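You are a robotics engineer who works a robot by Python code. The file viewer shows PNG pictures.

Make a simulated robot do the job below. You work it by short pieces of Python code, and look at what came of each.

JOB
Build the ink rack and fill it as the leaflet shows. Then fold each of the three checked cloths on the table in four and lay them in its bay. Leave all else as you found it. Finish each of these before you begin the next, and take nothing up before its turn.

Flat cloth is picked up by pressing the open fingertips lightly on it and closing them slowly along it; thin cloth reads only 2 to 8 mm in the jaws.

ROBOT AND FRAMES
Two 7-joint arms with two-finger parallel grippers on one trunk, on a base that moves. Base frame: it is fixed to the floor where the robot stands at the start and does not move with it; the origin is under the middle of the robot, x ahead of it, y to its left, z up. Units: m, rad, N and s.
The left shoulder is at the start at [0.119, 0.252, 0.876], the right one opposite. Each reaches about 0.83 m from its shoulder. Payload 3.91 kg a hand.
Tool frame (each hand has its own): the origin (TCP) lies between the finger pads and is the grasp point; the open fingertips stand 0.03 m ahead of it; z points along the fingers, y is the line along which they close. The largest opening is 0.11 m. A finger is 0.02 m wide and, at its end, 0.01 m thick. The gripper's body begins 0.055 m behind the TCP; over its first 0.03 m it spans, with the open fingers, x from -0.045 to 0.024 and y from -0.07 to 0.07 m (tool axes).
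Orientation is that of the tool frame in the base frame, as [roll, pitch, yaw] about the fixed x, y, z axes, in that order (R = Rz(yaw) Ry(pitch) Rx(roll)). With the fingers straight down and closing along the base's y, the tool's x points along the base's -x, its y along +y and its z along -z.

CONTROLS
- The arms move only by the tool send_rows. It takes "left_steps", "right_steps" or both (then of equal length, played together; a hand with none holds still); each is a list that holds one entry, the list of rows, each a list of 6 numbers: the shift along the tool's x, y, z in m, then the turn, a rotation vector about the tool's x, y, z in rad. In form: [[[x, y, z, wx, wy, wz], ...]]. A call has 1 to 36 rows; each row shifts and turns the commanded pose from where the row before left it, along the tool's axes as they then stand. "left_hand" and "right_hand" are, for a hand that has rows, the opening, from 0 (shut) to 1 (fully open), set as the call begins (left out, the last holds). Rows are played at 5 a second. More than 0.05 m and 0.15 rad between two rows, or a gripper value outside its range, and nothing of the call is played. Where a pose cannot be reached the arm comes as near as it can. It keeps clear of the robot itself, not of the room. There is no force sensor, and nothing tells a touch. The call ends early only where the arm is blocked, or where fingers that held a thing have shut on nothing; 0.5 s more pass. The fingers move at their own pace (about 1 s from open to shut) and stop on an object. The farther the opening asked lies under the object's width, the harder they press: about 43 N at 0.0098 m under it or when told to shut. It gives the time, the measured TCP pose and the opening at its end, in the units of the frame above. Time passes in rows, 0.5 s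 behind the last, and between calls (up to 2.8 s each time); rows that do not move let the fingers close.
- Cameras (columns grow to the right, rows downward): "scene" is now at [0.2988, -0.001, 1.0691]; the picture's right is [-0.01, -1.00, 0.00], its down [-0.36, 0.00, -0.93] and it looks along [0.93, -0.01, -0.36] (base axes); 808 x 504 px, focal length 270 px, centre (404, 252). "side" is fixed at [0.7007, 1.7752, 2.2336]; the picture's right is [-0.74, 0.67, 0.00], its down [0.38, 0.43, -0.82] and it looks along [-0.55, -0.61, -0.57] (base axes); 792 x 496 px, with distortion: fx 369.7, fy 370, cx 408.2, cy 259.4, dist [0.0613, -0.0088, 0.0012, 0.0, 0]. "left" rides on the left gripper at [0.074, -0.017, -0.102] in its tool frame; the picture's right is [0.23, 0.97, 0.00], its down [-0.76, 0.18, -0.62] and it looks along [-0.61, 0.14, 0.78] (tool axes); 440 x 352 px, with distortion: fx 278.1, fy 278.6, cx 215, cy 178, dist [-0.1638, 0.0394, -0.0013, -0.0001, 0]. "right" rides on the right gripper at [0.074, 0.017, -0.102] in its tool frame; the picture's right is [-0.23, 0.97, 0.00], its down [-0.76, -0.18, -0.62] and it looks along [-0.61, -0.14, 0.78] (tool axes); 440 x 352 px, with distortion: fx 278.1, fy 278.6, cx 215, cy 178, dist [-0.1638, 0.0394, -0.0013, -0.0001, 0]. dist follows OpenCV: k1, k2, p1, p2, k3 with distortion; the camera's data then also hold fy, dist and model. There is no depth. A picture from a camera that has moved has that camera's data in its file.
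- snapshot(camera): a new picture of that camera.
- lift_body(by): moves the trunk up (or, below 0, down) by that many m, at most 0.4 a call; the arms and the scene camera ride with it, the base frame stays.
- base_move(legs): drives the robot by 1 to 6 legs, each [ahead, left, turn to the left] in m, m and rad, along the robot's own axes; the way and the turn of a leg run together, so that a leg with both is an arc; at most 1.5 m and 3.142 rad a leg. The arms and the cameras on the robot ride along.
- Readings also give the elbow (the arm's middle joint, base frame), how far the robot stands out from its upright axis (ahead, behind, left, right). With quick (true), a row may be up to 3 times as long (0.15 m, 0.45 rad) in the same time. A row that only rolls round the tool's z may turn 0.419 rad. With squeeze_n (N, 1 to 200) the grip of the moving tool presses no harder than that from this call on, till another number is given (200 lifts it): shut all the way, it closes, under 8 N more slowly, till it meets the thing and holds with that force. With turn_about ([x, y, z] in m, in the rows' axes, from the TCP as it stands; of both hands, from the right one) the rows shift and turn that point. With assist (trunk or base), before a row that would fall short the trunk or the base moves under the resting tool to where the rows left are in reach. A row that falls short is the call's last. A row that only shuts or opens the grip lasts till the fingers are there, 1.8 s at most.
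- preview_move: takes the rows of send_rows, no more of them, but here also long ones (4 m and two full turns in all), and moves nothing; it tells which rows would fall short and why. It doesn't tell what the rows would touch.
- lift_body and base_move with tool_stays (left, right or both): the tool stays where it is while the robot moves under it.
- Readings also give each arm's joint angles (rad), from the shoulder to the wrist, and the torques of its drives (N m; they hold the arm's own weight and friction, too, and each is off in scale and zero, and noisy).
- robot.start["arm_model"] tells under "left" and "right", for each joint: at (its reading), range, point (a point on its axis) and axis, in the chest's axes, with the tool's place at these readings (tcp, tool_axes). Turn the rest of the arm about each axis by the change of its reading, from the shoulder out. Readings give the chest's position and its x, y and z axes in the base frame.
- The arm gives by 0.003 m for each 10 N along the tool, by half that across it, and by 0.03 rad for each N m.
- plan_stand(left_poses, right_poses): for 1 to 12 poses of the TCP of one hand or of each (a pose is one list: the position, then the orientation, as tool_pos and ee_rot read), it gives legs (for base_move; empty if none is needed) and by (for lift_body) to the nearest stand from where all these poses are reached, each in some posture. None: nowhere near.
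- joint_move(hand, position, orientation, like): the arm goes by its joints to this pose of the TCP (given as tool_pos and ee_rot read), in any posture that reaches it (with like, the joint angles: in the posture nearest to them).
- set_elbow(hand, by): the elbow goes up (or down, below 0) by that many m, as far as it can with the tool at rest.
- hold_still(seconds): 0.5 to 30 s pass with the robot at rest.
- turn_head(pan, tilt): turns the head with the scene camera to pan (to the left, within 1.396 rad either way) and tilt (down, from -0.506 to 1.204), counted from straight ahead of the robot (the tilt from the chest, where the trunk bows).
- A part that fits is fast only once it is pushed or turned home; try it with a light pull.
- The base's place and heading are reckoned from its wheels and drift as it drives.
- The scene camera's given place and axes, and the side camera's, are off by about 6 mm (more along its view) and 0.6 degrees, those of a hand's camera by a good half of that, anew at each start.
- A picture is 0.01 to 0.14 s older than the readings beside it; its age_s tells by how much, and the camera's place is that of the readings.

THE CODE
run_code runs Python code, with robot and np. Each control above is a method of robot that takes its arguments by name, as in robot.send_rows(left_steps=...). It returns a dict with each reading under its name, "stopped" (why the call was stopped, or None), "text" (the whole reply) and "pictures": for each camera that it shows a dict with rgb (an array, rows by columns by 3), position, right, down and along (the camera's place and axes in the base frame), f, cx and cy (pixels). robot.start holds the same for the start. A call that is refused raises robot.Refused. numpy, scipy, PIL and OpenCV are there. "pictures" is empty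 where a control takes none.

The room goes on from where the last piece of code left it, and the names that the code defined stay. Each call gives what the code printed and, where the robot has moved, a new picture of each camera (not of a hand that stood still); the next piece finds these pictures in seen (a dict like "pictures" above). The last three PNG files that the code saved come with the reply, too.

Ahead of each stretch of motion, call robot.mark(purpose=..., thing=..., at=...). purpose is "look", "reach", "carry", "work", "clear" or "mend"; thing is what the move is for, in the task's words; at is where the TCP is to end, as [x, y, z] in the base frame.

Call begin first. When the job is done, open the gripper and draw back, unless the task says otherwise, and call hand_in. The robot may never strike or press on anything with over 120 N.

Request:
begin()

```text
The code runs in /workdir/runs/start0.
time_s: 0.0
left_tool_pos: [0.4281, -0.0608, 1.0342]
left_ee_rot: [-3.142, 0.007, -3.133]
left_grip_width: 0.11
left_joint angles: [2.941, -0.049, -1.237, 1.211, -1.037, 2.014, -1.641]
left_joint torques: [14.84, 4.43, 6.92, -3.14, 0.06, 0.01, -0.02]
left_elbow: [0.3809, 0.2072, 1.079]
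right_tool_pos: [0.3221, -0.4755, 1.0579]
right_ee_rot: [-3.136, 0.0, 3.138]
right_grip_width: 0.11
right_joint angles: [1.161, 2.318, 0.112, 1.651, 2.379, -2.012, 0.15]
right_joint torques: [2.59, 10.79, 5.21, -4.32, 0.06, -0.1, 0.0]
right_elbow: [0.053, -0.4941, 1.097]
trunk travel left (down, up): [-0.141, 0.373]
robot x, y, heading: [-0.0004, -0.0015, 0.001]
stands out: [0.48, 0.32, 0.31, 0.57]
chest position: [0.104, -0.0002, 0.8898]
chest axes: [[0.7374, 0.0, -0.6755], [0.0, 1.0, 0.0], [0.6755, 0.0, 0.7374]]
head pan, tilt: [-0.01, 0.367]
at 0 s; pictures: scene, right, left, side
```

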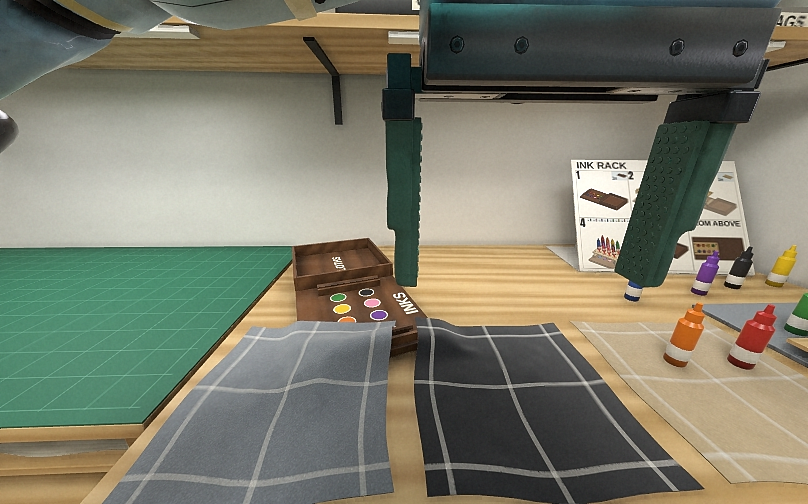

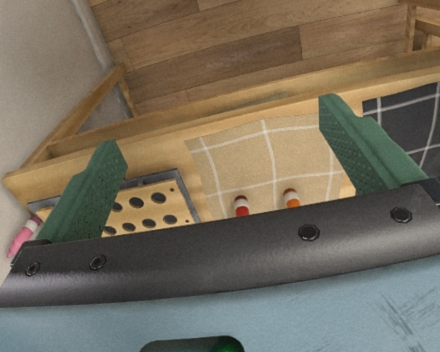

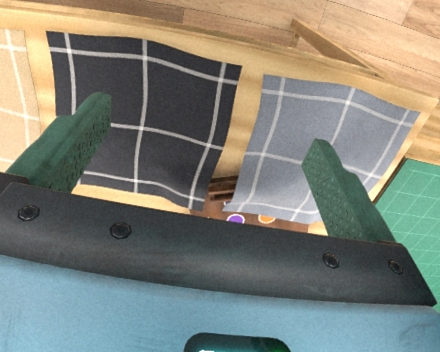

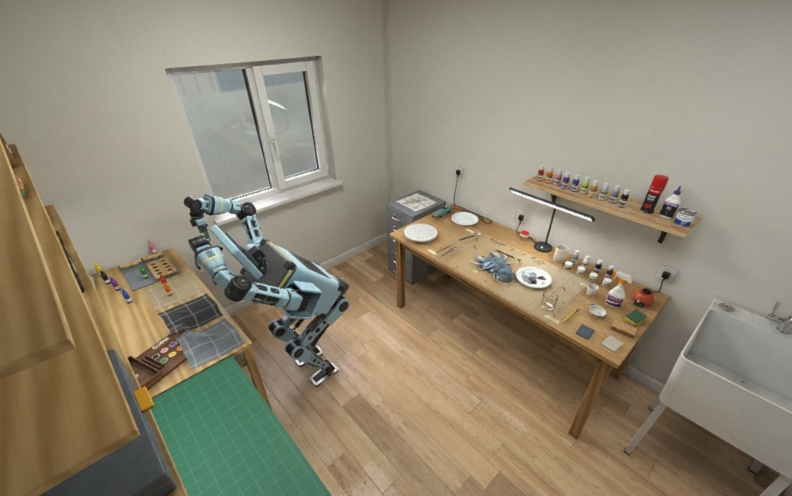

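```python
import numpy as np, cv2, json
from PIL import Image
print(robot.start.keys())
for k,v in robot.start.items():
    if k not in('pictures','text'): print(k,v)
for c,p in robot.start['pictures'].items():
    print(c,{k:(v if k!='rgb' else v.shape) for k,v in p.items()})
def sv(img,name,box=None,s=3):
    if box is not None:
        img=img[box[1]:box[3],box[0]:box[2]]
    im=cv2.resize(img,None,fx=s,fy=s,interpolation=cv2.INTER_CUBIC)
    Image.fromarray(im).save(name)
P=robot.start['pictures']
sv(P['scene']['rgb'],'a.png',(540,130,808,400),4)
sv(P['side']['rgb'],'b.png',(60,200,300,440),5)
sv(P['scene']['rgb'],'c.png',(260,210,480,380),5)
print([m for m in dir(robot) if not m.startswith('_')])
```

```text
dict_keys(['stopped', 'text', 'time_s', 'left_tool_pos', 'left_ee_rot', 'left_grip_width', 'left_joint angles', 'left_joint torques', 'left_elbow', 'right_tool_pos', 'right_ee_rot', 'right_grip_width', 'right_joint angles', 'right_joint torques', 'right_elbow', 'trunk travel left (down, up)', 'robot x, y, heading', 'stands out', 'chest position', 'chest axes', 'head pan, tilt', 'pictures', 'arm_model'])
stopped None
time_s 0.0
left_tool_pos [0.4281, -0.0608, 1.0342]
left_ee_rot [-3.142, 0.007, -3.133]
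left_grip_width 0.11
left_joint angles [2.941, -0.049, -1.237, 1.211, -1.037, 2.014, -1.641]
left_joint torques [14.84, 4.43, 6.92, -3.14, 0.06, 0.01, -0.02]
left_elbow [0.3809, 0.2072, 1.079]
right_tool_pos [0.3221, -0.4755, 1.0579]
right_ee_rot [-3.136, 0.0, 3.138]
right_grip_width 0.11
right_joint angles [1.161, 2.318, 0.112, 1.651, 2.379, -2.012, 0.15]
right_joint torques [2.59, 10.79, 5.21, -4.32, 0.06, -0.1, 0.0]
right_elbow [0.053, -0.4941, 1.097]
trunk travel left (down, up) [-0.141, 0.373]
robot x, y, heading [-0.0004, -0.0015, 0.001]
stands out [0.48, 0.32, 0.31, 0.57]
chest position [0.104, -0.0002, 0.8898]
chest axes [[0.7374, 0.0, -0.6755], [0.0, 1.0, 0.0], [0.6755, 0.0, 0.7374]]
head pan, tilt [-0.01, 0.367]
arm_model {'left': {'at': [2.94018, -0.04957, -1.23691, 1.21178, -1.03638, 2.01428, -1.64131], 'range': [[-1.15192, 2.96706], [-0.40143, 2.56563], [-2.56563, 2.56563], [0.03491, 2.51327], [-2.86234, 2.86234], [-2.00713, 2.00713], [-3.00197, 3.00197]], 'point': [[0.02, 0.182, 0.0], [0.02, 0.252, 0.0], [0.0399, 0.247, 0.0977], [0.0766, 0.2072, 0.3263], [0.0621, 0.1272, 0.3891], [0.0122, -0.061, 0.4648], [0.0496, -0.061, 0.4245]], 'axis': [[0.0, -1.0, 0.0], [-0.9798, 0.0, 0.2], [-0.1997, 0.0496, -0.9786], [0.9224, -0.3273, -0.2049], [0.2392, 0.9009, -0.3622], [0.7307, 0.0786, 0.6781], [-0.6802, -0.0009, 0.733]], 'slides': [False, False, False, False, False, False, False], 'tcp': [0.1414, -0.0608, 0.3255], 'tool_axes': [[-0.733, -0.0081, -0.6802], [-0.0066, 1.0, -0.0049], [0.6802, 0.0009, -0.733]]}, 'right': {'at': [1.15995, 2.3171, 0.11118, 1.65108, 2.37871, -2.01167, 0.1494], 'range': [[-1.15192, 2.96706], [-0.40143, 2.56563], [-2.56563, 2.56563], [0.03491, 2.51327], [-2.86234, 2.86234], [-2.00713, 2.00713], [-3.00197, 3.00197]], 'point': [[0.02, -0.182,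 0.0], [0.02, -0.252, 0.0], [-0.0421, -0.3253, 0.0271], [-0.1775, -0.4941, 0.1186], [-0.1588, -0.5027, 0.2193], [-0.0813, -0.4747, 0.4112], [-0.0441, -0.4749, 0.3707]], 'axis': [[0.0, -1.0, 0.0], [-0.3994, 0.0, -0.9168], [-0.6225, -0.7341, 0.2712], [-0.7132, 0.6748, 0.1897], [0.3712, 0.134, 0.9188], [0.1046, -0.9893, 0.102], [0.6761, -0.0045, -0.7368]], 'slides': [False, False, False, False, False, False, False], 'tcp': [0.0472, -0.4755, 0.2712], 'tool_axes': [[-0.7368, 0.0029, -0.6761], [0.0052, 1.0, -0.0013], [0.6761, -0.0045, -0.7368]]}}
scene {'position': array([ 2.9880e-01, -1.0000e-03,  1.0691e+00]), 'right': array([-0.0097, -1.    ,  0.    ]), 'down': array([-0.3577,  0.0035, -0.9338]), 'along': array([ 0.9338, -0.0091, -0.3577]), 'f': 270.2, 'cx': 404.0, 'cy': 252.0, 'age_s': 0.092, 'rgb': (504, 808, 3)}
right {'position': array([ 0.2475, -0.4581,  1.1596]), 'right': array([ 0.2306,  0.9731, -0.0032]), 'down': array([ 0.7603, -0.178 ,  0.6247]), 'along': array([ 0.6073, -0.1464, -0.7809]), 'f': 278.1, 'cx': 215.0, 'cy': 178.0, 'fy': 278.6, 'dist': array([-1.638e-01,  3.940e-02, -1.300e-03, -1.000e-04,  0.000e+00]), 'model': 'radial', 'age_s': 0.069, 'rgb': (352, 440, 3)}
left {'position': array([ 0.3541, -0.0797,  1.1357]), 'right': array([-2.346e-01,  9.721e-01,  4.000e-04]), 'down': array([0.756 , 0.1822, 0.6286]), 'along': array([ 0.611 ,  0.1477, -0.7777]), 'f': 278.1, 'cx': 215.0, 'cy': 178.0, 'fy': 278.6, 'dist': array([-1.638e-01,  3.940e-02, -1.300e-03, -1.000e-04,  0.000e+00]), 'model': 'radial', 'age_s': 0.067, 'rgb': (352, 440, 3)}
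side {'position': array([0.7007, 1.7752, 2.2336]), 'right': array([-0.7427,  0.6696,  0.    ]), 'down': array([ 0.3847,  0.4267, -0.8185]), 'along': array([-0.5481, -0.6079, -0.5745]), 'f': 369.7, 'cx': 408.2, 'cy': 259.4, 'fy': 370.0, 'dist': array([ 0.0613, -0.0088,  0.0012,  0.    ,  0.    ]), 'model': 'radial', 'age_s': 0.087, 'rgb': (496, 792, 3)}
['Refused', 'start']
at 0 s; pictures: a.png, b.png, c.png
```

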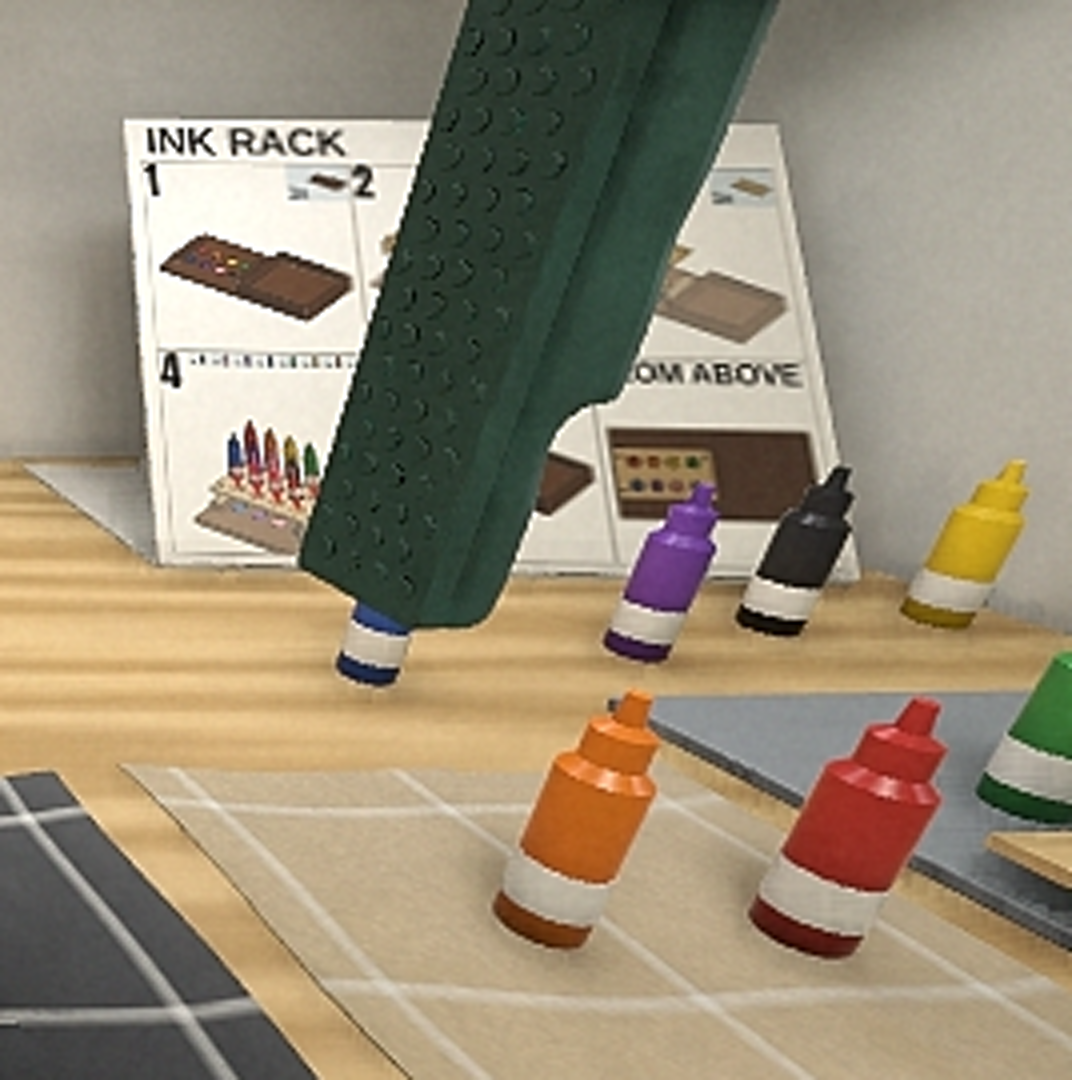

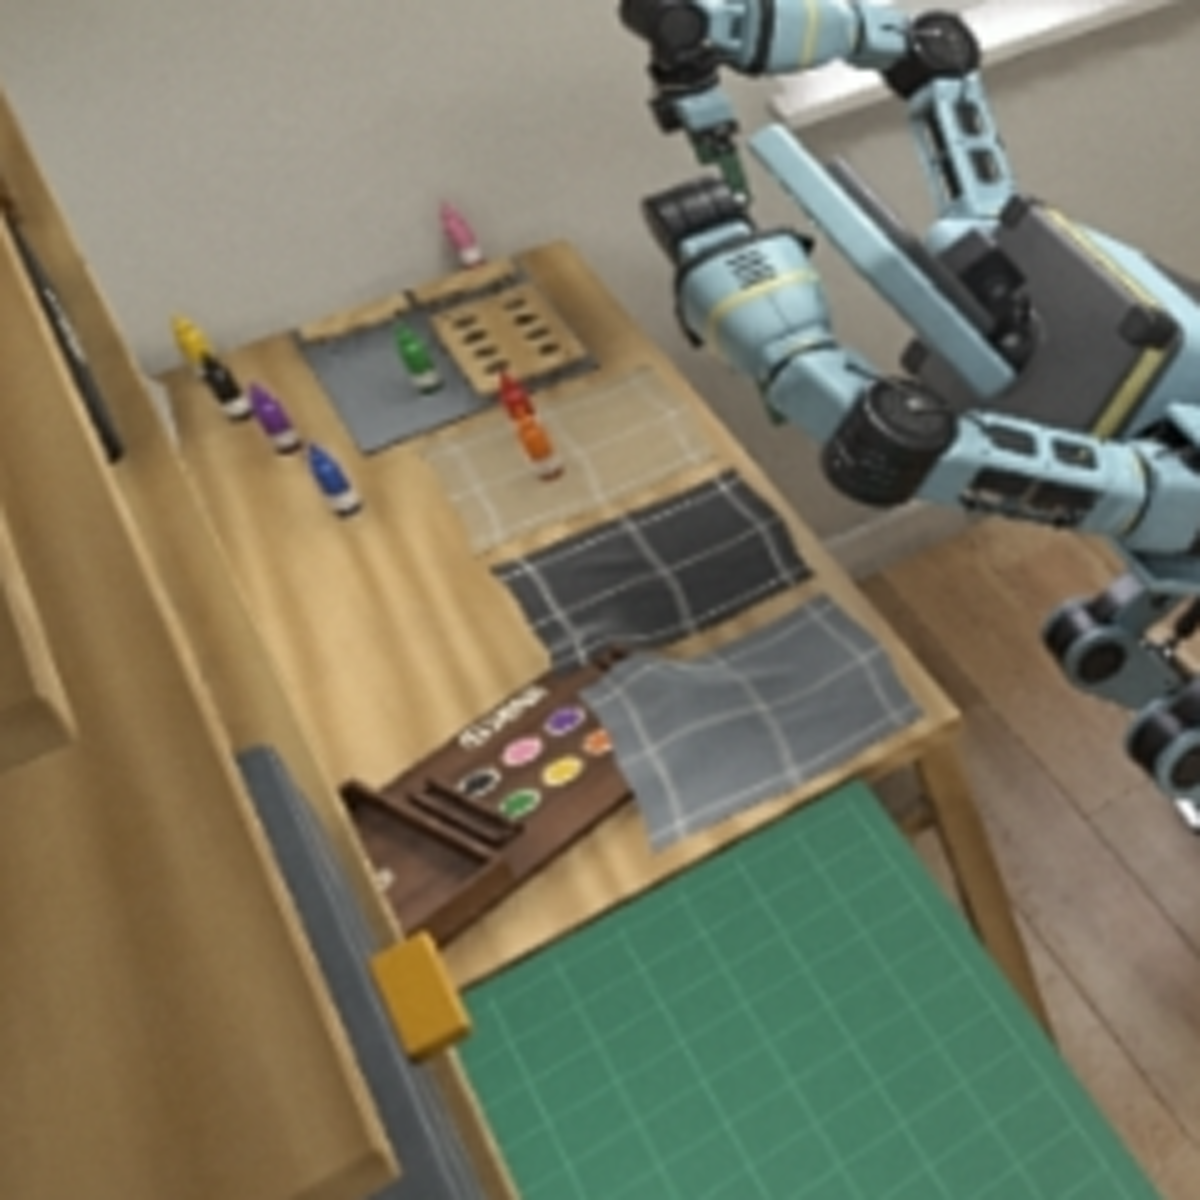

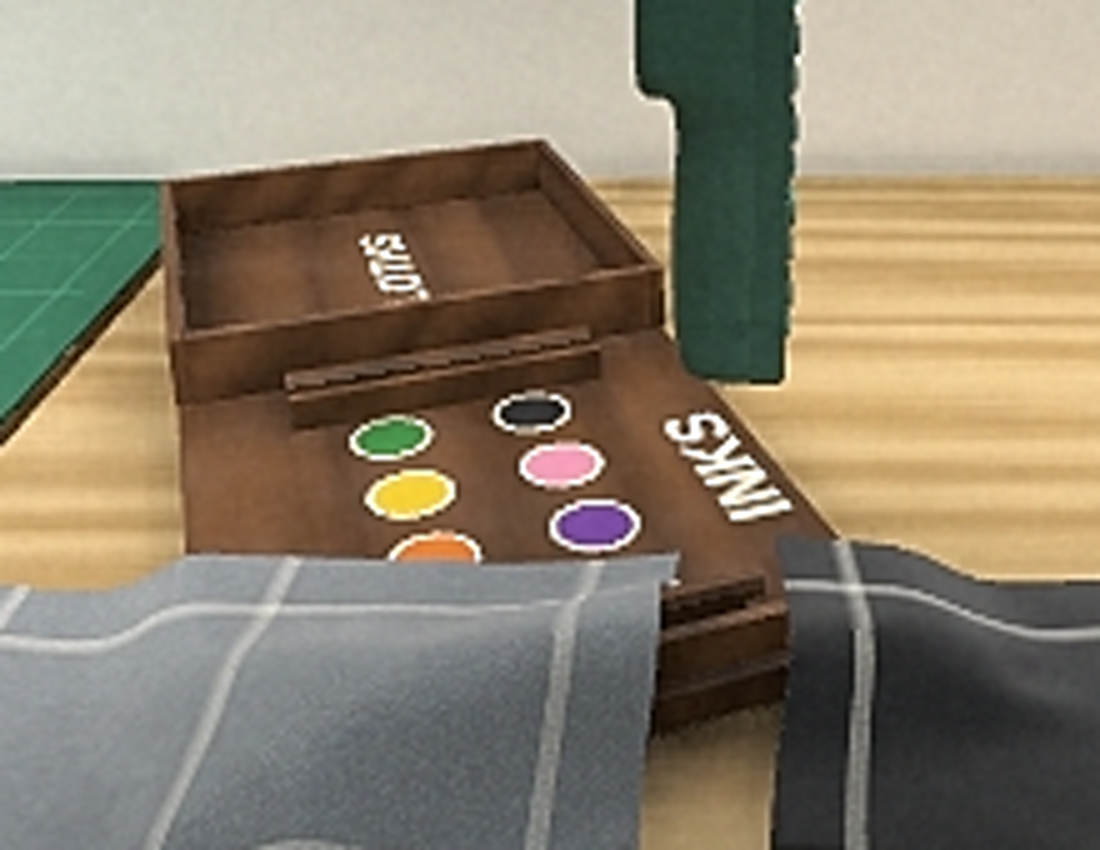

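```python
from scipy.spatial.transform import Rotation as Rot
def Kd(p):
    K=np.array([[p['f'],0,p['cx']],[0,p.get('fy',p['f']),p['cy']],[0,0,1.]])
    d=np.array(p.get('dist',np.zeros(5)),float)
    return K,d
def camR(p):
    R=np.array([p['right'],p['down'],p['along']],float).T
    U,_,Vt=np.linalg.svd(R); return U@Vt
def ray(p,uv):
    K,d=Kd(p)
    x=cv2.undistortPointsIter(np.array([[uv]],float),K,d,None,None,(cv2.TERM_CRITERIA_COUNT|cv2.TERM_CRITERIA_EPS,100,1e-10))[0,0]
    v=camR(p)@np.array([x[0],x[1],1.]); return np.array(p['position'],float),v/np.linalg.norm(v)
def onz(p,uv,z):
    o,v=ray(p,uv); return o+v*(z-o[2])/v[2]
def proj(p,X):
    K,d=Kd(p); X=np.atleast_2d(np.array(X,float))
    Xc=(X-np.array(p['position']))@camR(p)
    uv,_=cv2.projectPoints(Xc,np.zeros(3),np.zeros(3),K,d); return uv[:,0]
def tri(*obs):
    A=np.zeros((3,3));b=np.zeros(3);rs=[]
    for p,uv in obs:
        o,v=ray(p,uv);M=np.eye(3)-np.outer(v,v);A+=M;b+=M@o;rs.append((o,M))
    X=np.linalg.solve(A,b)
    return X,[float(np.linalg.norm(M@(X-o))) for o,M in rs]
np.set_printoptions(precision=4,suppress=True)
S0=P['scene'];L0=P['left'];R0=P['right'];D0=P['side']
print(tri((S0,(393,493)),(L0,(263,74))))
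print(tri((S0,(427,497)),(L0,(241,65))))
print(tri((S0,(704,489)),(L0,(47,31)),(R0,(362,100))))
print(tri((S0,(393,493)),(D0,(60+825/5,200+598/5))))
print(tri((S0,(676,361)),(D0,(60+548/5,200+470/5))))
print(tri((S0,(632,298)),(D0,(60+346/5,200+508/5))))
print(tri((S0,(378,315)),(L0,(235,219)),(D0,(60+563/5,200+720/5))))
sv(R0['rgb'],'a.png',None,3)
sv(L0['rgb'],'b.png',None,3)
```

```text
(array([0.4528, 0.0085, 0.773 ]), [0.0012036169719447651, 0.0012036169719447571])
(array([ 0.4486, -0.0228,  0.7739]), [0.0007956670927347889, 0.0007956670927348469])
(array([ 0.453 , -0.2769,  0.7739]), [0.003793846264781465, 0.004752060953619919, 0.0017479288721244787])
(array([0.4447, 0.0061, 0.7914]), [0.002410375812341903, 0.0024103758123418923])
(array([ 0.6011, -0.3998,  0.7953]), [0.012197189194706264, 0.01219718919470605])
(array([ 0.7824, -0.4845,  0.7904]), [0.012299466140815672, 0.01229946614081569])
(array([0.694 , 0.0364, 0.8085]), [0.006289843601579823, 0.0022965788217688093, 0.008521252106039766])
at 0 s; pictures: a.png, b.png
```

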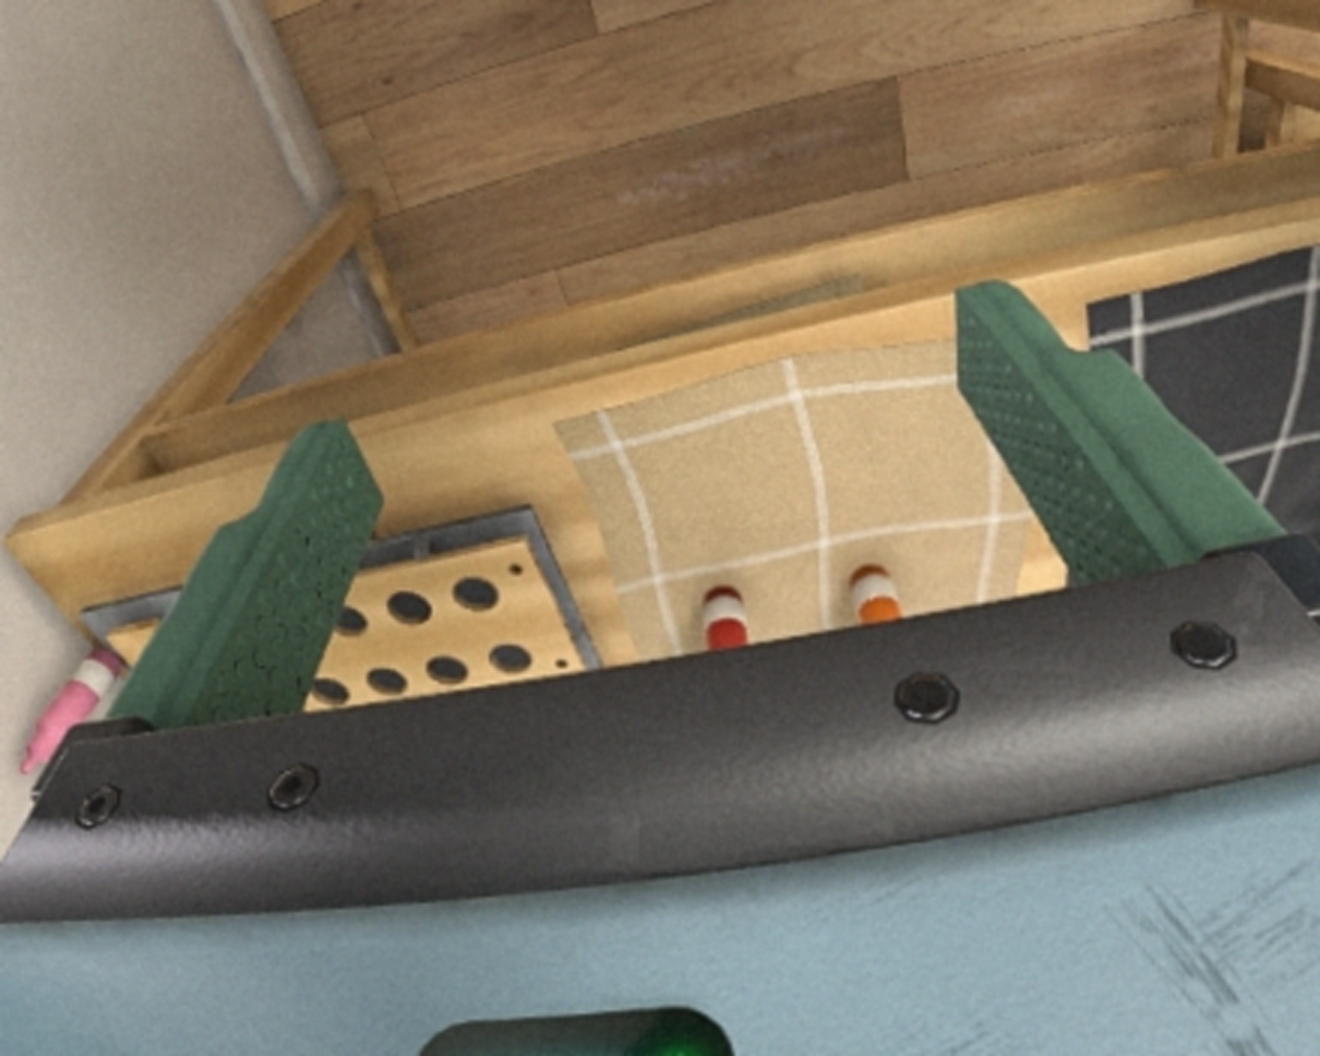

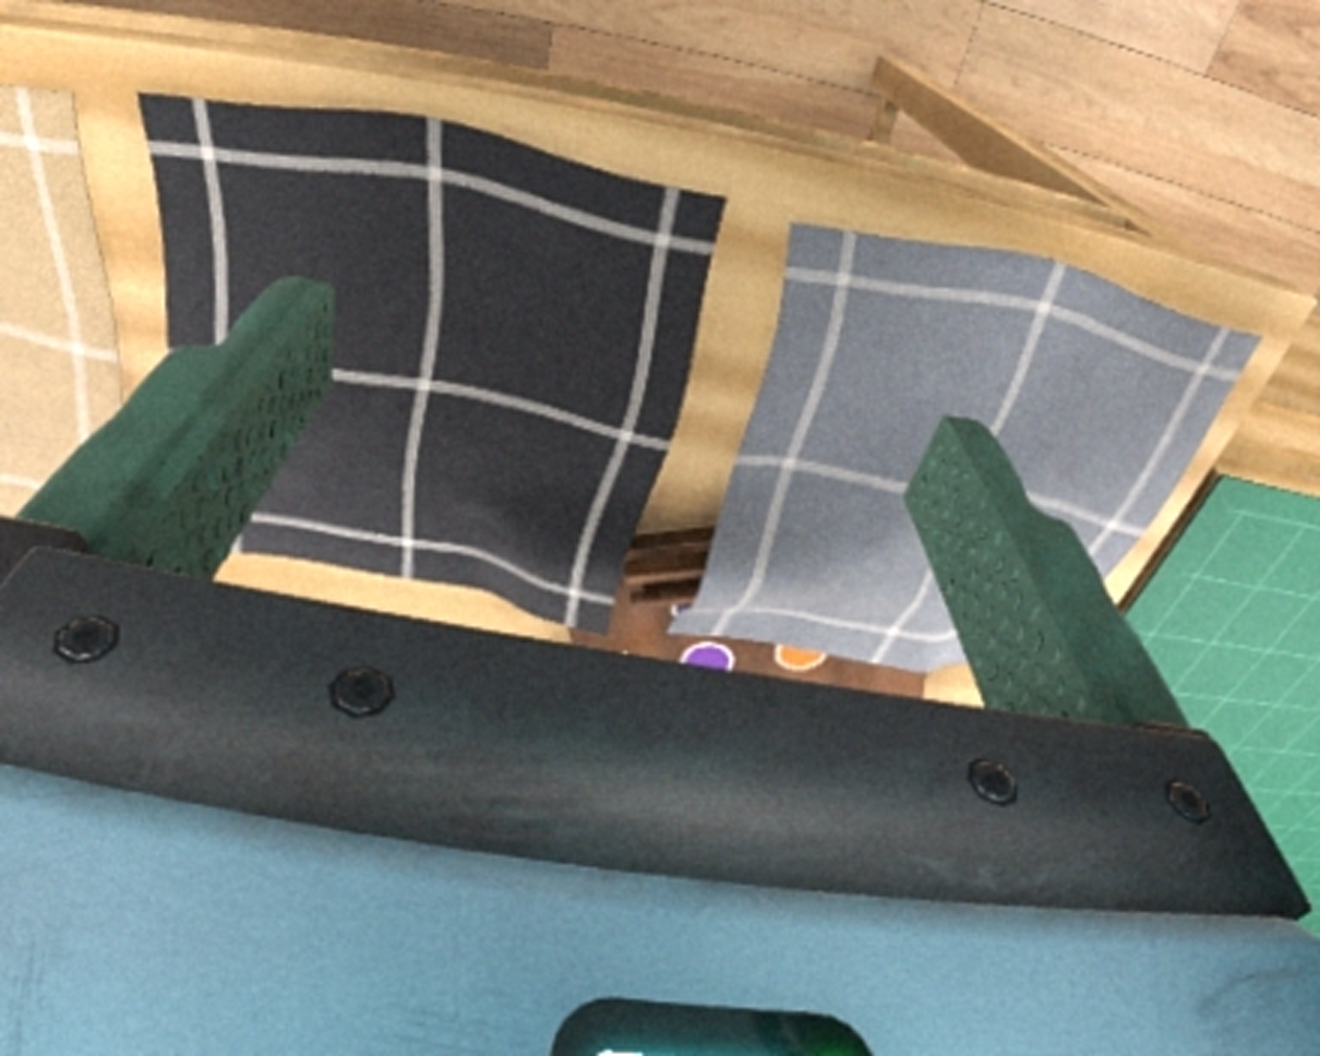

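```python
from scipy.spatial.transform import Slerp
ST=dict(robot.start)
def upd(r):
    global ST
    for k,v in r.items():
        if k not in('pictures',): ST[k]=v
    return r
def pose(h):
    return np.array(ST[h+'_tool_pos'],float),Rot.from_euler('xyz',ST[h+'_ee_rot'])
def down(yaw=0.,tilt=0.,roll=0.):
    # fingers down; yaw about z (0: closing along base y, camera on robot side); tilt>0: fingers lean away from camera side (forward)
    return Rot.from_euler('z',yaw)*Rot.from_euler('y',-tilt)*Rot.from_euler('x',roll)*Rot.from_matrix([[-1,0,0],[0,1,0],[0,0,-1]])
def interp(p0,r0,wps,v=0.04,w=0.12):
    out=[]
    for wp in wps:
        p1=np.array(wp[0],float); r1=wp[1] if wp[1] is not None else r0
        vv=wp[2] if len(wp)>2 else v
        n=max(1,int(np.ceil(max(np.linalg.norm(p1-p0)/vv,(r0.inv()*r1).magnitude()/w)-1e-9)))
        rv=(r0.inv()*r1).as_rotvec()
        for i in range(1,n+1):
            out.append((p0+(p1-p0)*i/n,r0*Rot.from_rotvec(rv*i/n)))
        p0,r0=p1,r1
    return out
def torows(p0,r0,ps):
    rows=[]
    for p,r in ps:
        rows.append([float(a) for a in np.r_[r0.inv().apply(p-p0),(r0.inv()*r).as_rotvec()]])
        p0,r0=p,r
    return rows
def rows_for(h,wps,v=0.04,w=0.12,start=None):
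    p0,r0=start if start is not None else pose(h)
    return torows(p0,r0,interp(p0,r0,wps,v,w))
def show(r,hs=('left','right')):
    print('stopped:',r.get('stopped'),'t',r.get('time_s'))
    for h in hs:
        print(h,ST[h+'_tool_pos'],ST[h+'_ee_rot'],'w',ST[h+'_grip_width'],'q',ST[h+'_joint angles'],'el',ST[h+'_elbow'])
def go(h,wps,grip=None,v=0.04,w=0.12,start=None,quiet=False,**kw):
    rows=rows_for(h,wps,v,w,start)
    r=None
    for i in range(0,len(rows),36):
        a={h+'_steps':[rows[i:i+36]]}
        if grip is not None: a[h+'_hand']=float(grip)
        r=upd(robot.send_rows(**a,**kw))
        if r.get('stopped'): print(r['text']);break
    if not quiet: show(r,(h,))
    return r
def prev(h,wps,v=0.04,w=0.12,start=None):
    rows=rows_for(h,wps,v,w,start)
    r=robot.preview_move(**{h+'_steps':[rows]})
    print(len(rows),r['text'])
    return r
for uv in [(340,73),(340,245),(577,161),(735,161),(580,271),(754,275),(300,20)]:
    print(uv,onz(S0,uv,0.773),ray(S0,uv)[1])
prev('left',[([0.47,0.22,1.02],down(0,0.25))])
```

```text
(340, 73) [-1.0324 -0.2569  0.773 ] [0.9594 0.1844 0.2134]
(340, 245) [1.1381 0.2011 0.773 ] [ 0.9196  0.2215 -0.3244]
(577, 161) [ 7.4799 -4.4582  0.773 ] [ 0.8491 -0.527  -0.035 ]
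(735, 161) [ 7.4403 -8.4639  0.773 ] [ 0.6447 -0.764  -0.0267]
(580, 271) [ 0.9298 -0.4627  0.773 ] [ 0.7547 -0.5522 -0.3541]
(754, 275) [ 0.9021 -0.8842  0.773 ] [ 0.5436 -0.7958 -0.2668]
(300, 20) [-0.5311 -0.2496  0.773 ] [0.9065 0.2715 0.3234]
8 every row is in reach
at 0 s; pictures: scene, side
```

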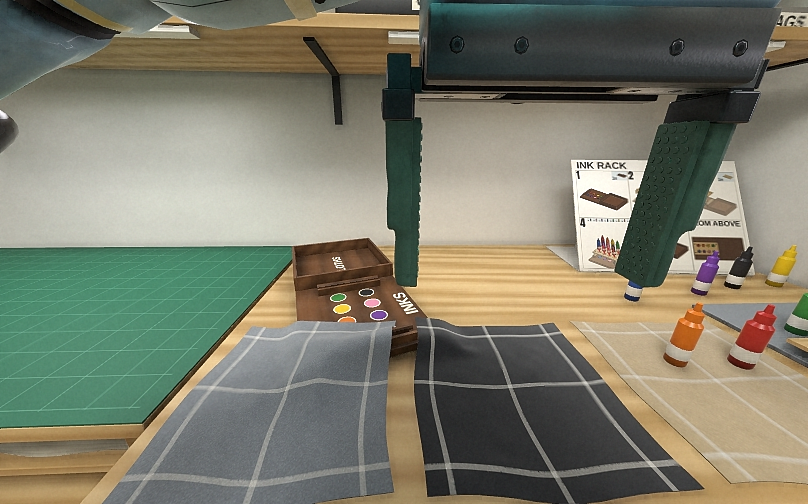

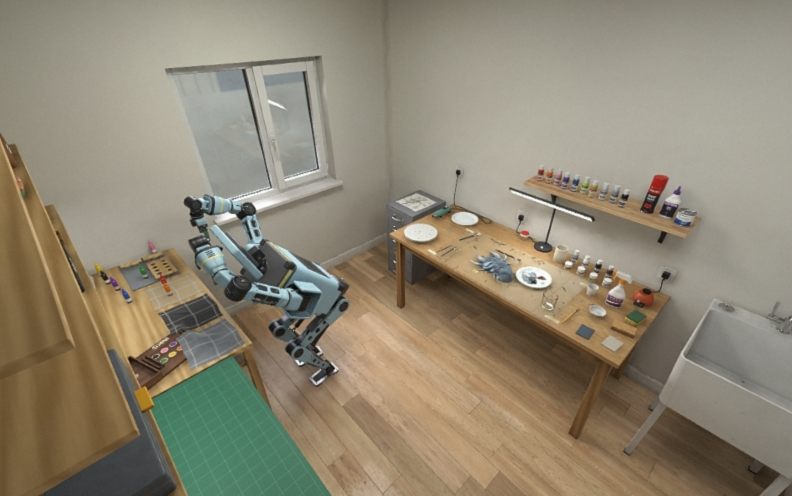

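```python
robot.mark(purpose='look',thing='leaflet and ink rack parts',at=[0.50,0.20,1.00])
r=go('left',[([0.50,0.20,1.00],down(0,0.3))])
PL1=r['pictures']
r=upd(robot.turn_head(pan=-0.80,tilt=0.45))
print(r['text'])
S1=robot.snapshot(camera='scene')['pictures']['scene']
sv(S1['rgb'],'a.png',(250,100,520,290),5)
sv(S1['rgb'],'b.png',(420,200,808,504),3)
```

```text
stopped: None t 1.9
left [0.5002, 0.2004, 0.9997] [-3.14, 0.3, 3.141] w 0.11 q [2.798, 0.696, -1.213, 1.784, -1.309, 1.997, -1.97] el [0.356, 0.4439, 1.0131]
time_s: 3.4
left_tool_pos: [0.5002, 0.1997, 0.9998]
left_ee_rot: [3.142, 0.3, -3.14]
left_grip_width: 0.11
left_joint angles: [2.8, 0.695, -1.215, 1.784, -1.309, 1.998, -1.969]
left_joint torques: [14.74, -2.46, 7.23, -3.55, -0.22, -0.13, 0.07]
left_elbow: [0.3561, 0.443, 1.0141]
right_tool_pos: [0.3221, -0.4755, 1.0579]
right_ee_rot: [-3.136, 0.0, 3.138]
right_grip_width: 0.11
right_joint angles: [1.161, 2.318, 0.112, 1.651, 2.379, -2.012, 0.15]
right_joint torques: [2.66, 10.49, 5.27, -4.51, 0.06, -0.12, 0.01]
right_elbow: [0.053, -0.4941, 1.097]
trunk travel left (down, up): [-0.141, 0.373]
robot x, y, heading: [-0.0004, -0.0015, 0.001]
stands out: [0.53, 0.32, 0.52, 0.57]
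chest position: [0.104, -0.0002, 0.8896]
chest axes: [[0.7373, 0.0, -0.6756], [0.0, 1.0, 0.0], [0.6756, 0.0, 0.7373]]
head pan, tilt: [-0.799, 0.452]
at 3 s; pictures: scene, left, side, a.png, b.png
```

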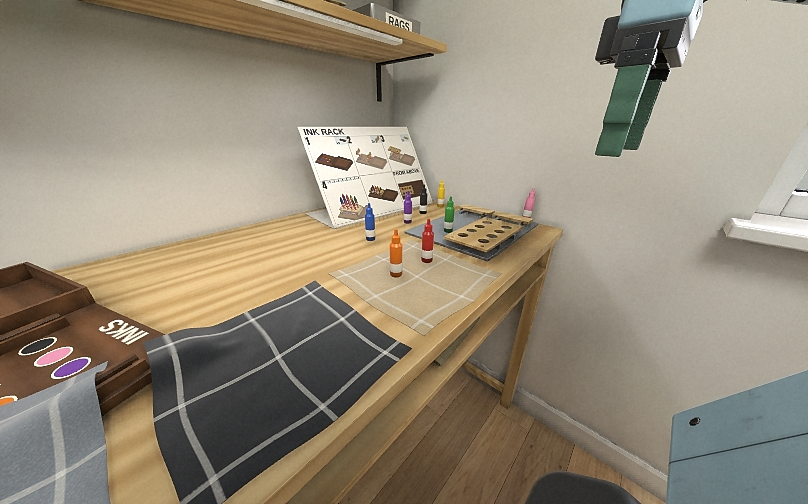

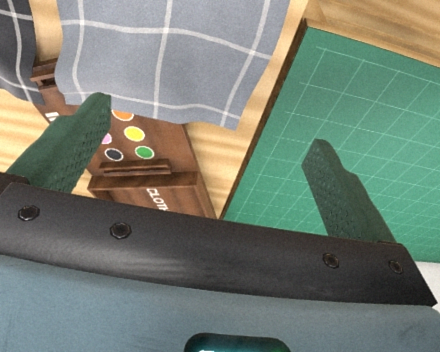

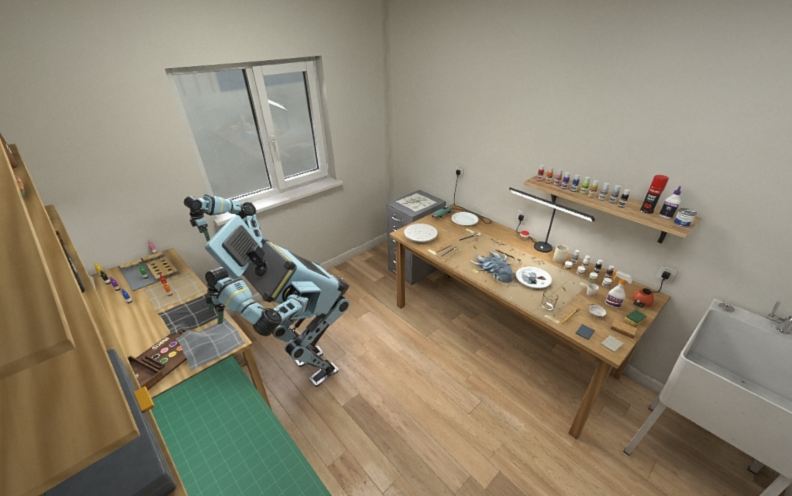

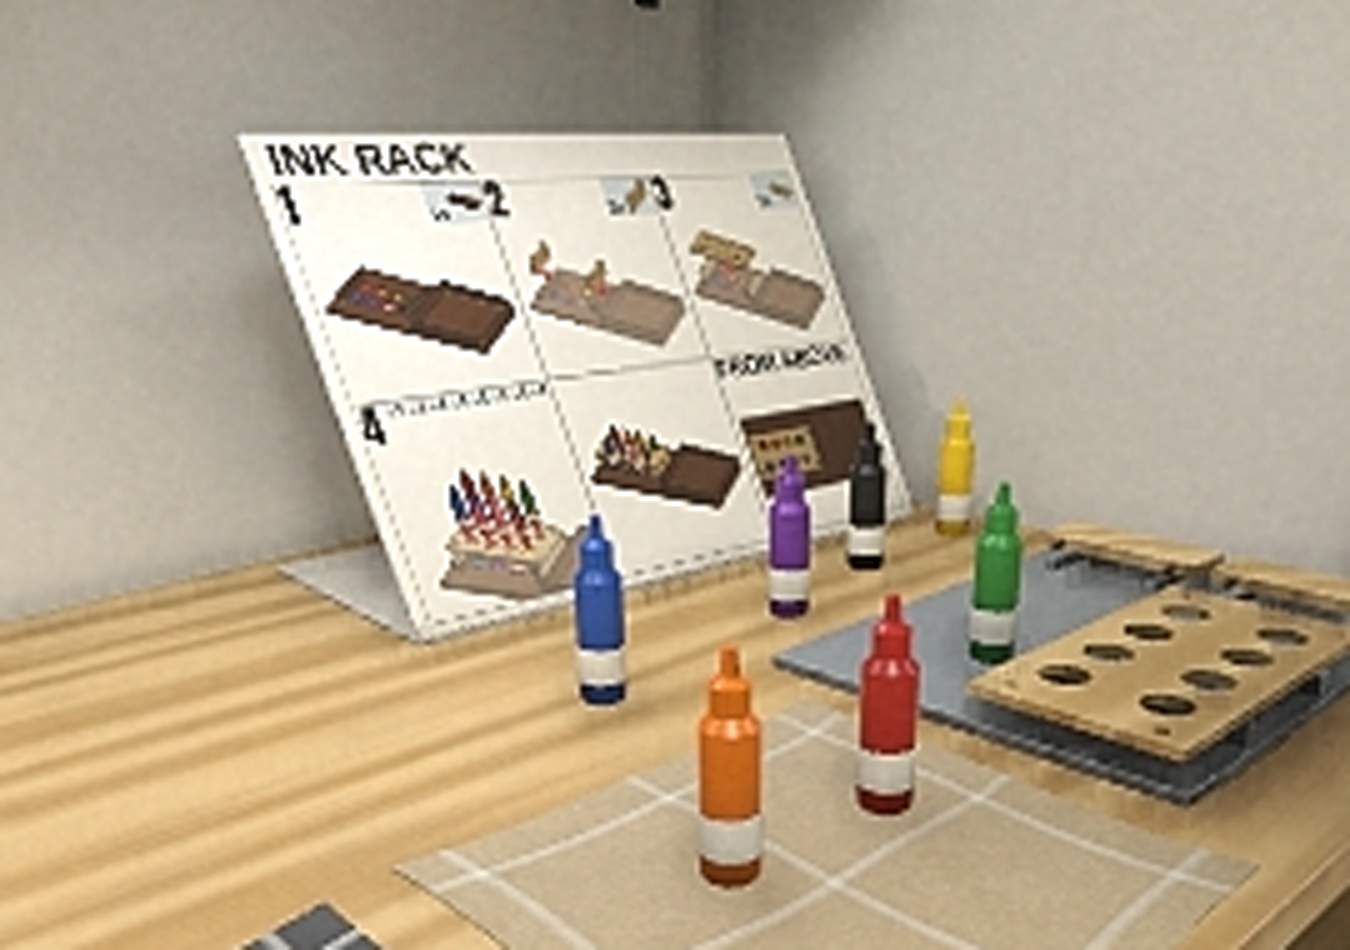

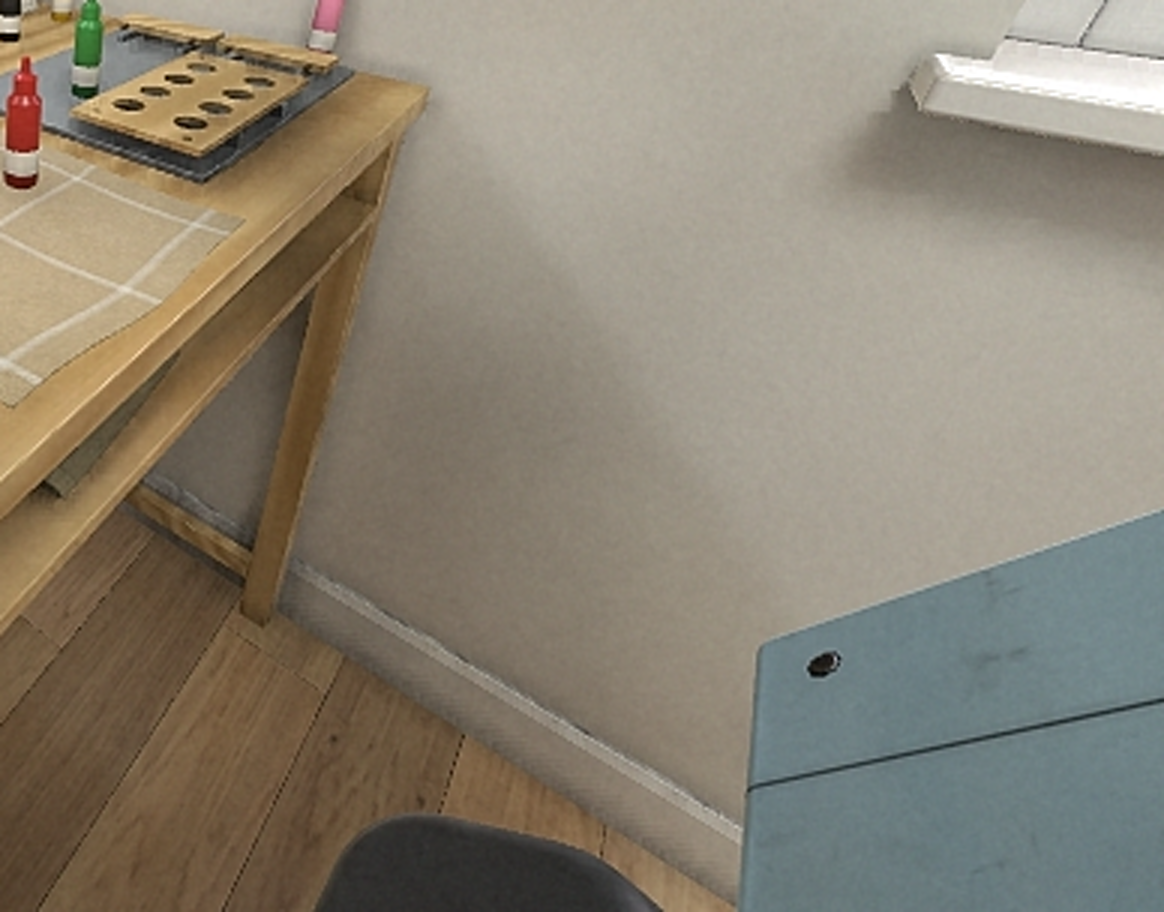

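```python
def ortho(p,z,x0,x1,y0,y1,res=0.001,grid=0.05):
    # image: up = +x, left = +y
    xs=np.arange(x1,x0,-res);ys=np.arange(y1,y0,-res)
    X,Y=np.meshgrid(xs,ys,indexing='ij')
    Pts=np.stack([X.ravel(),Y.ravel(),np.full(X.size,z)],1)
    Xc=(Pts-np.array(p['position']))@camR(p)
    K,d=Kd(p)
    x=Xc[:,0]/Xc[:,2];y=Xc[:,1]/Xc[:,2];r2=x*x+y*y
    k=1+d[0]*r2+d[1]*r2*r2
    xd=x*k+2*d[2]*x*y+d[3]*(r2+2*x*x);yd=y*k+d[2]*(r2+2*y*y)+2*d[3]*x*y
    u=K[0,0]*xd+K[0,2];v=K[1,1]*yd+K[1,2]
    bad=(Xc[:,2]<=0.01);u[bad]=-100
    im=cv2.remap(p['rgb'],u.reshape(X.shape).astype('f4'),v.reshape(X.shape).astype('f4'),cv2.INTER_CUBIC)
    im=np.ascontiguousarray(im)
    if grid:
        ov=im.copy()
        for gx in np.arange(np.ceil(x0/grid)*grid,x1,grid):
            i=int(round((x1-gx)/res));cv2.line(ov,(0,i),(im.shape[1],i),(0,255,255),1);cv2.putText(im,'%.2f'%gx,(2,i-2),0,0.45,(255,0,0),1);cv2.putText(ov,'%.2f'%gx,(2,i-2),0,0.45,(255,0,0),1)
        for gy in np.arange(np.ceil(y0/grid)*grid,y1,grid):
            j=int(round((y1-gy)/res));cv2.line(ov,(j,0),(j,im.shape[0]),(0,255,255),1);cv2.putText(im,'%.2f'%gy,(j+2,12),0,0.45,(255,0,0),1);cv2.putText(ov,'%.2f'%gy,(j+2,12),0,0.45,(255,0,0),1)
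        im=cv2.addWeighted(im,0.65,ov,0.35,0)
    return im
def save(im,n): Image.fromarray(im).save(n)
save(ortho(S1,0.773,0.35,1.2,-1.1,0.35,0.001,0.1),'a.png')
save(ortho(S0,0.773,0.35,1.2,-1.1,0.35,0.001,0.1),'b.png')
src=np.array([[250+238/5,100+133/5],[250+785/5,100+135/5],[250+915/5,100+512/5],[250+417/5,100+640/5]],'f4')-0.4
H=cv2.getPerspectiveTransform(src,np.array([[0,0],[1400,0],[1400,900],[0,900]],'f4'))
save(cv2.warpPerspective(S1['rgb'],H,(1400,900),flags=cv2.INTER_CUBIC),'c.png')
```

```text
at 3 s; pictures: a.png, b.png, c.png
```

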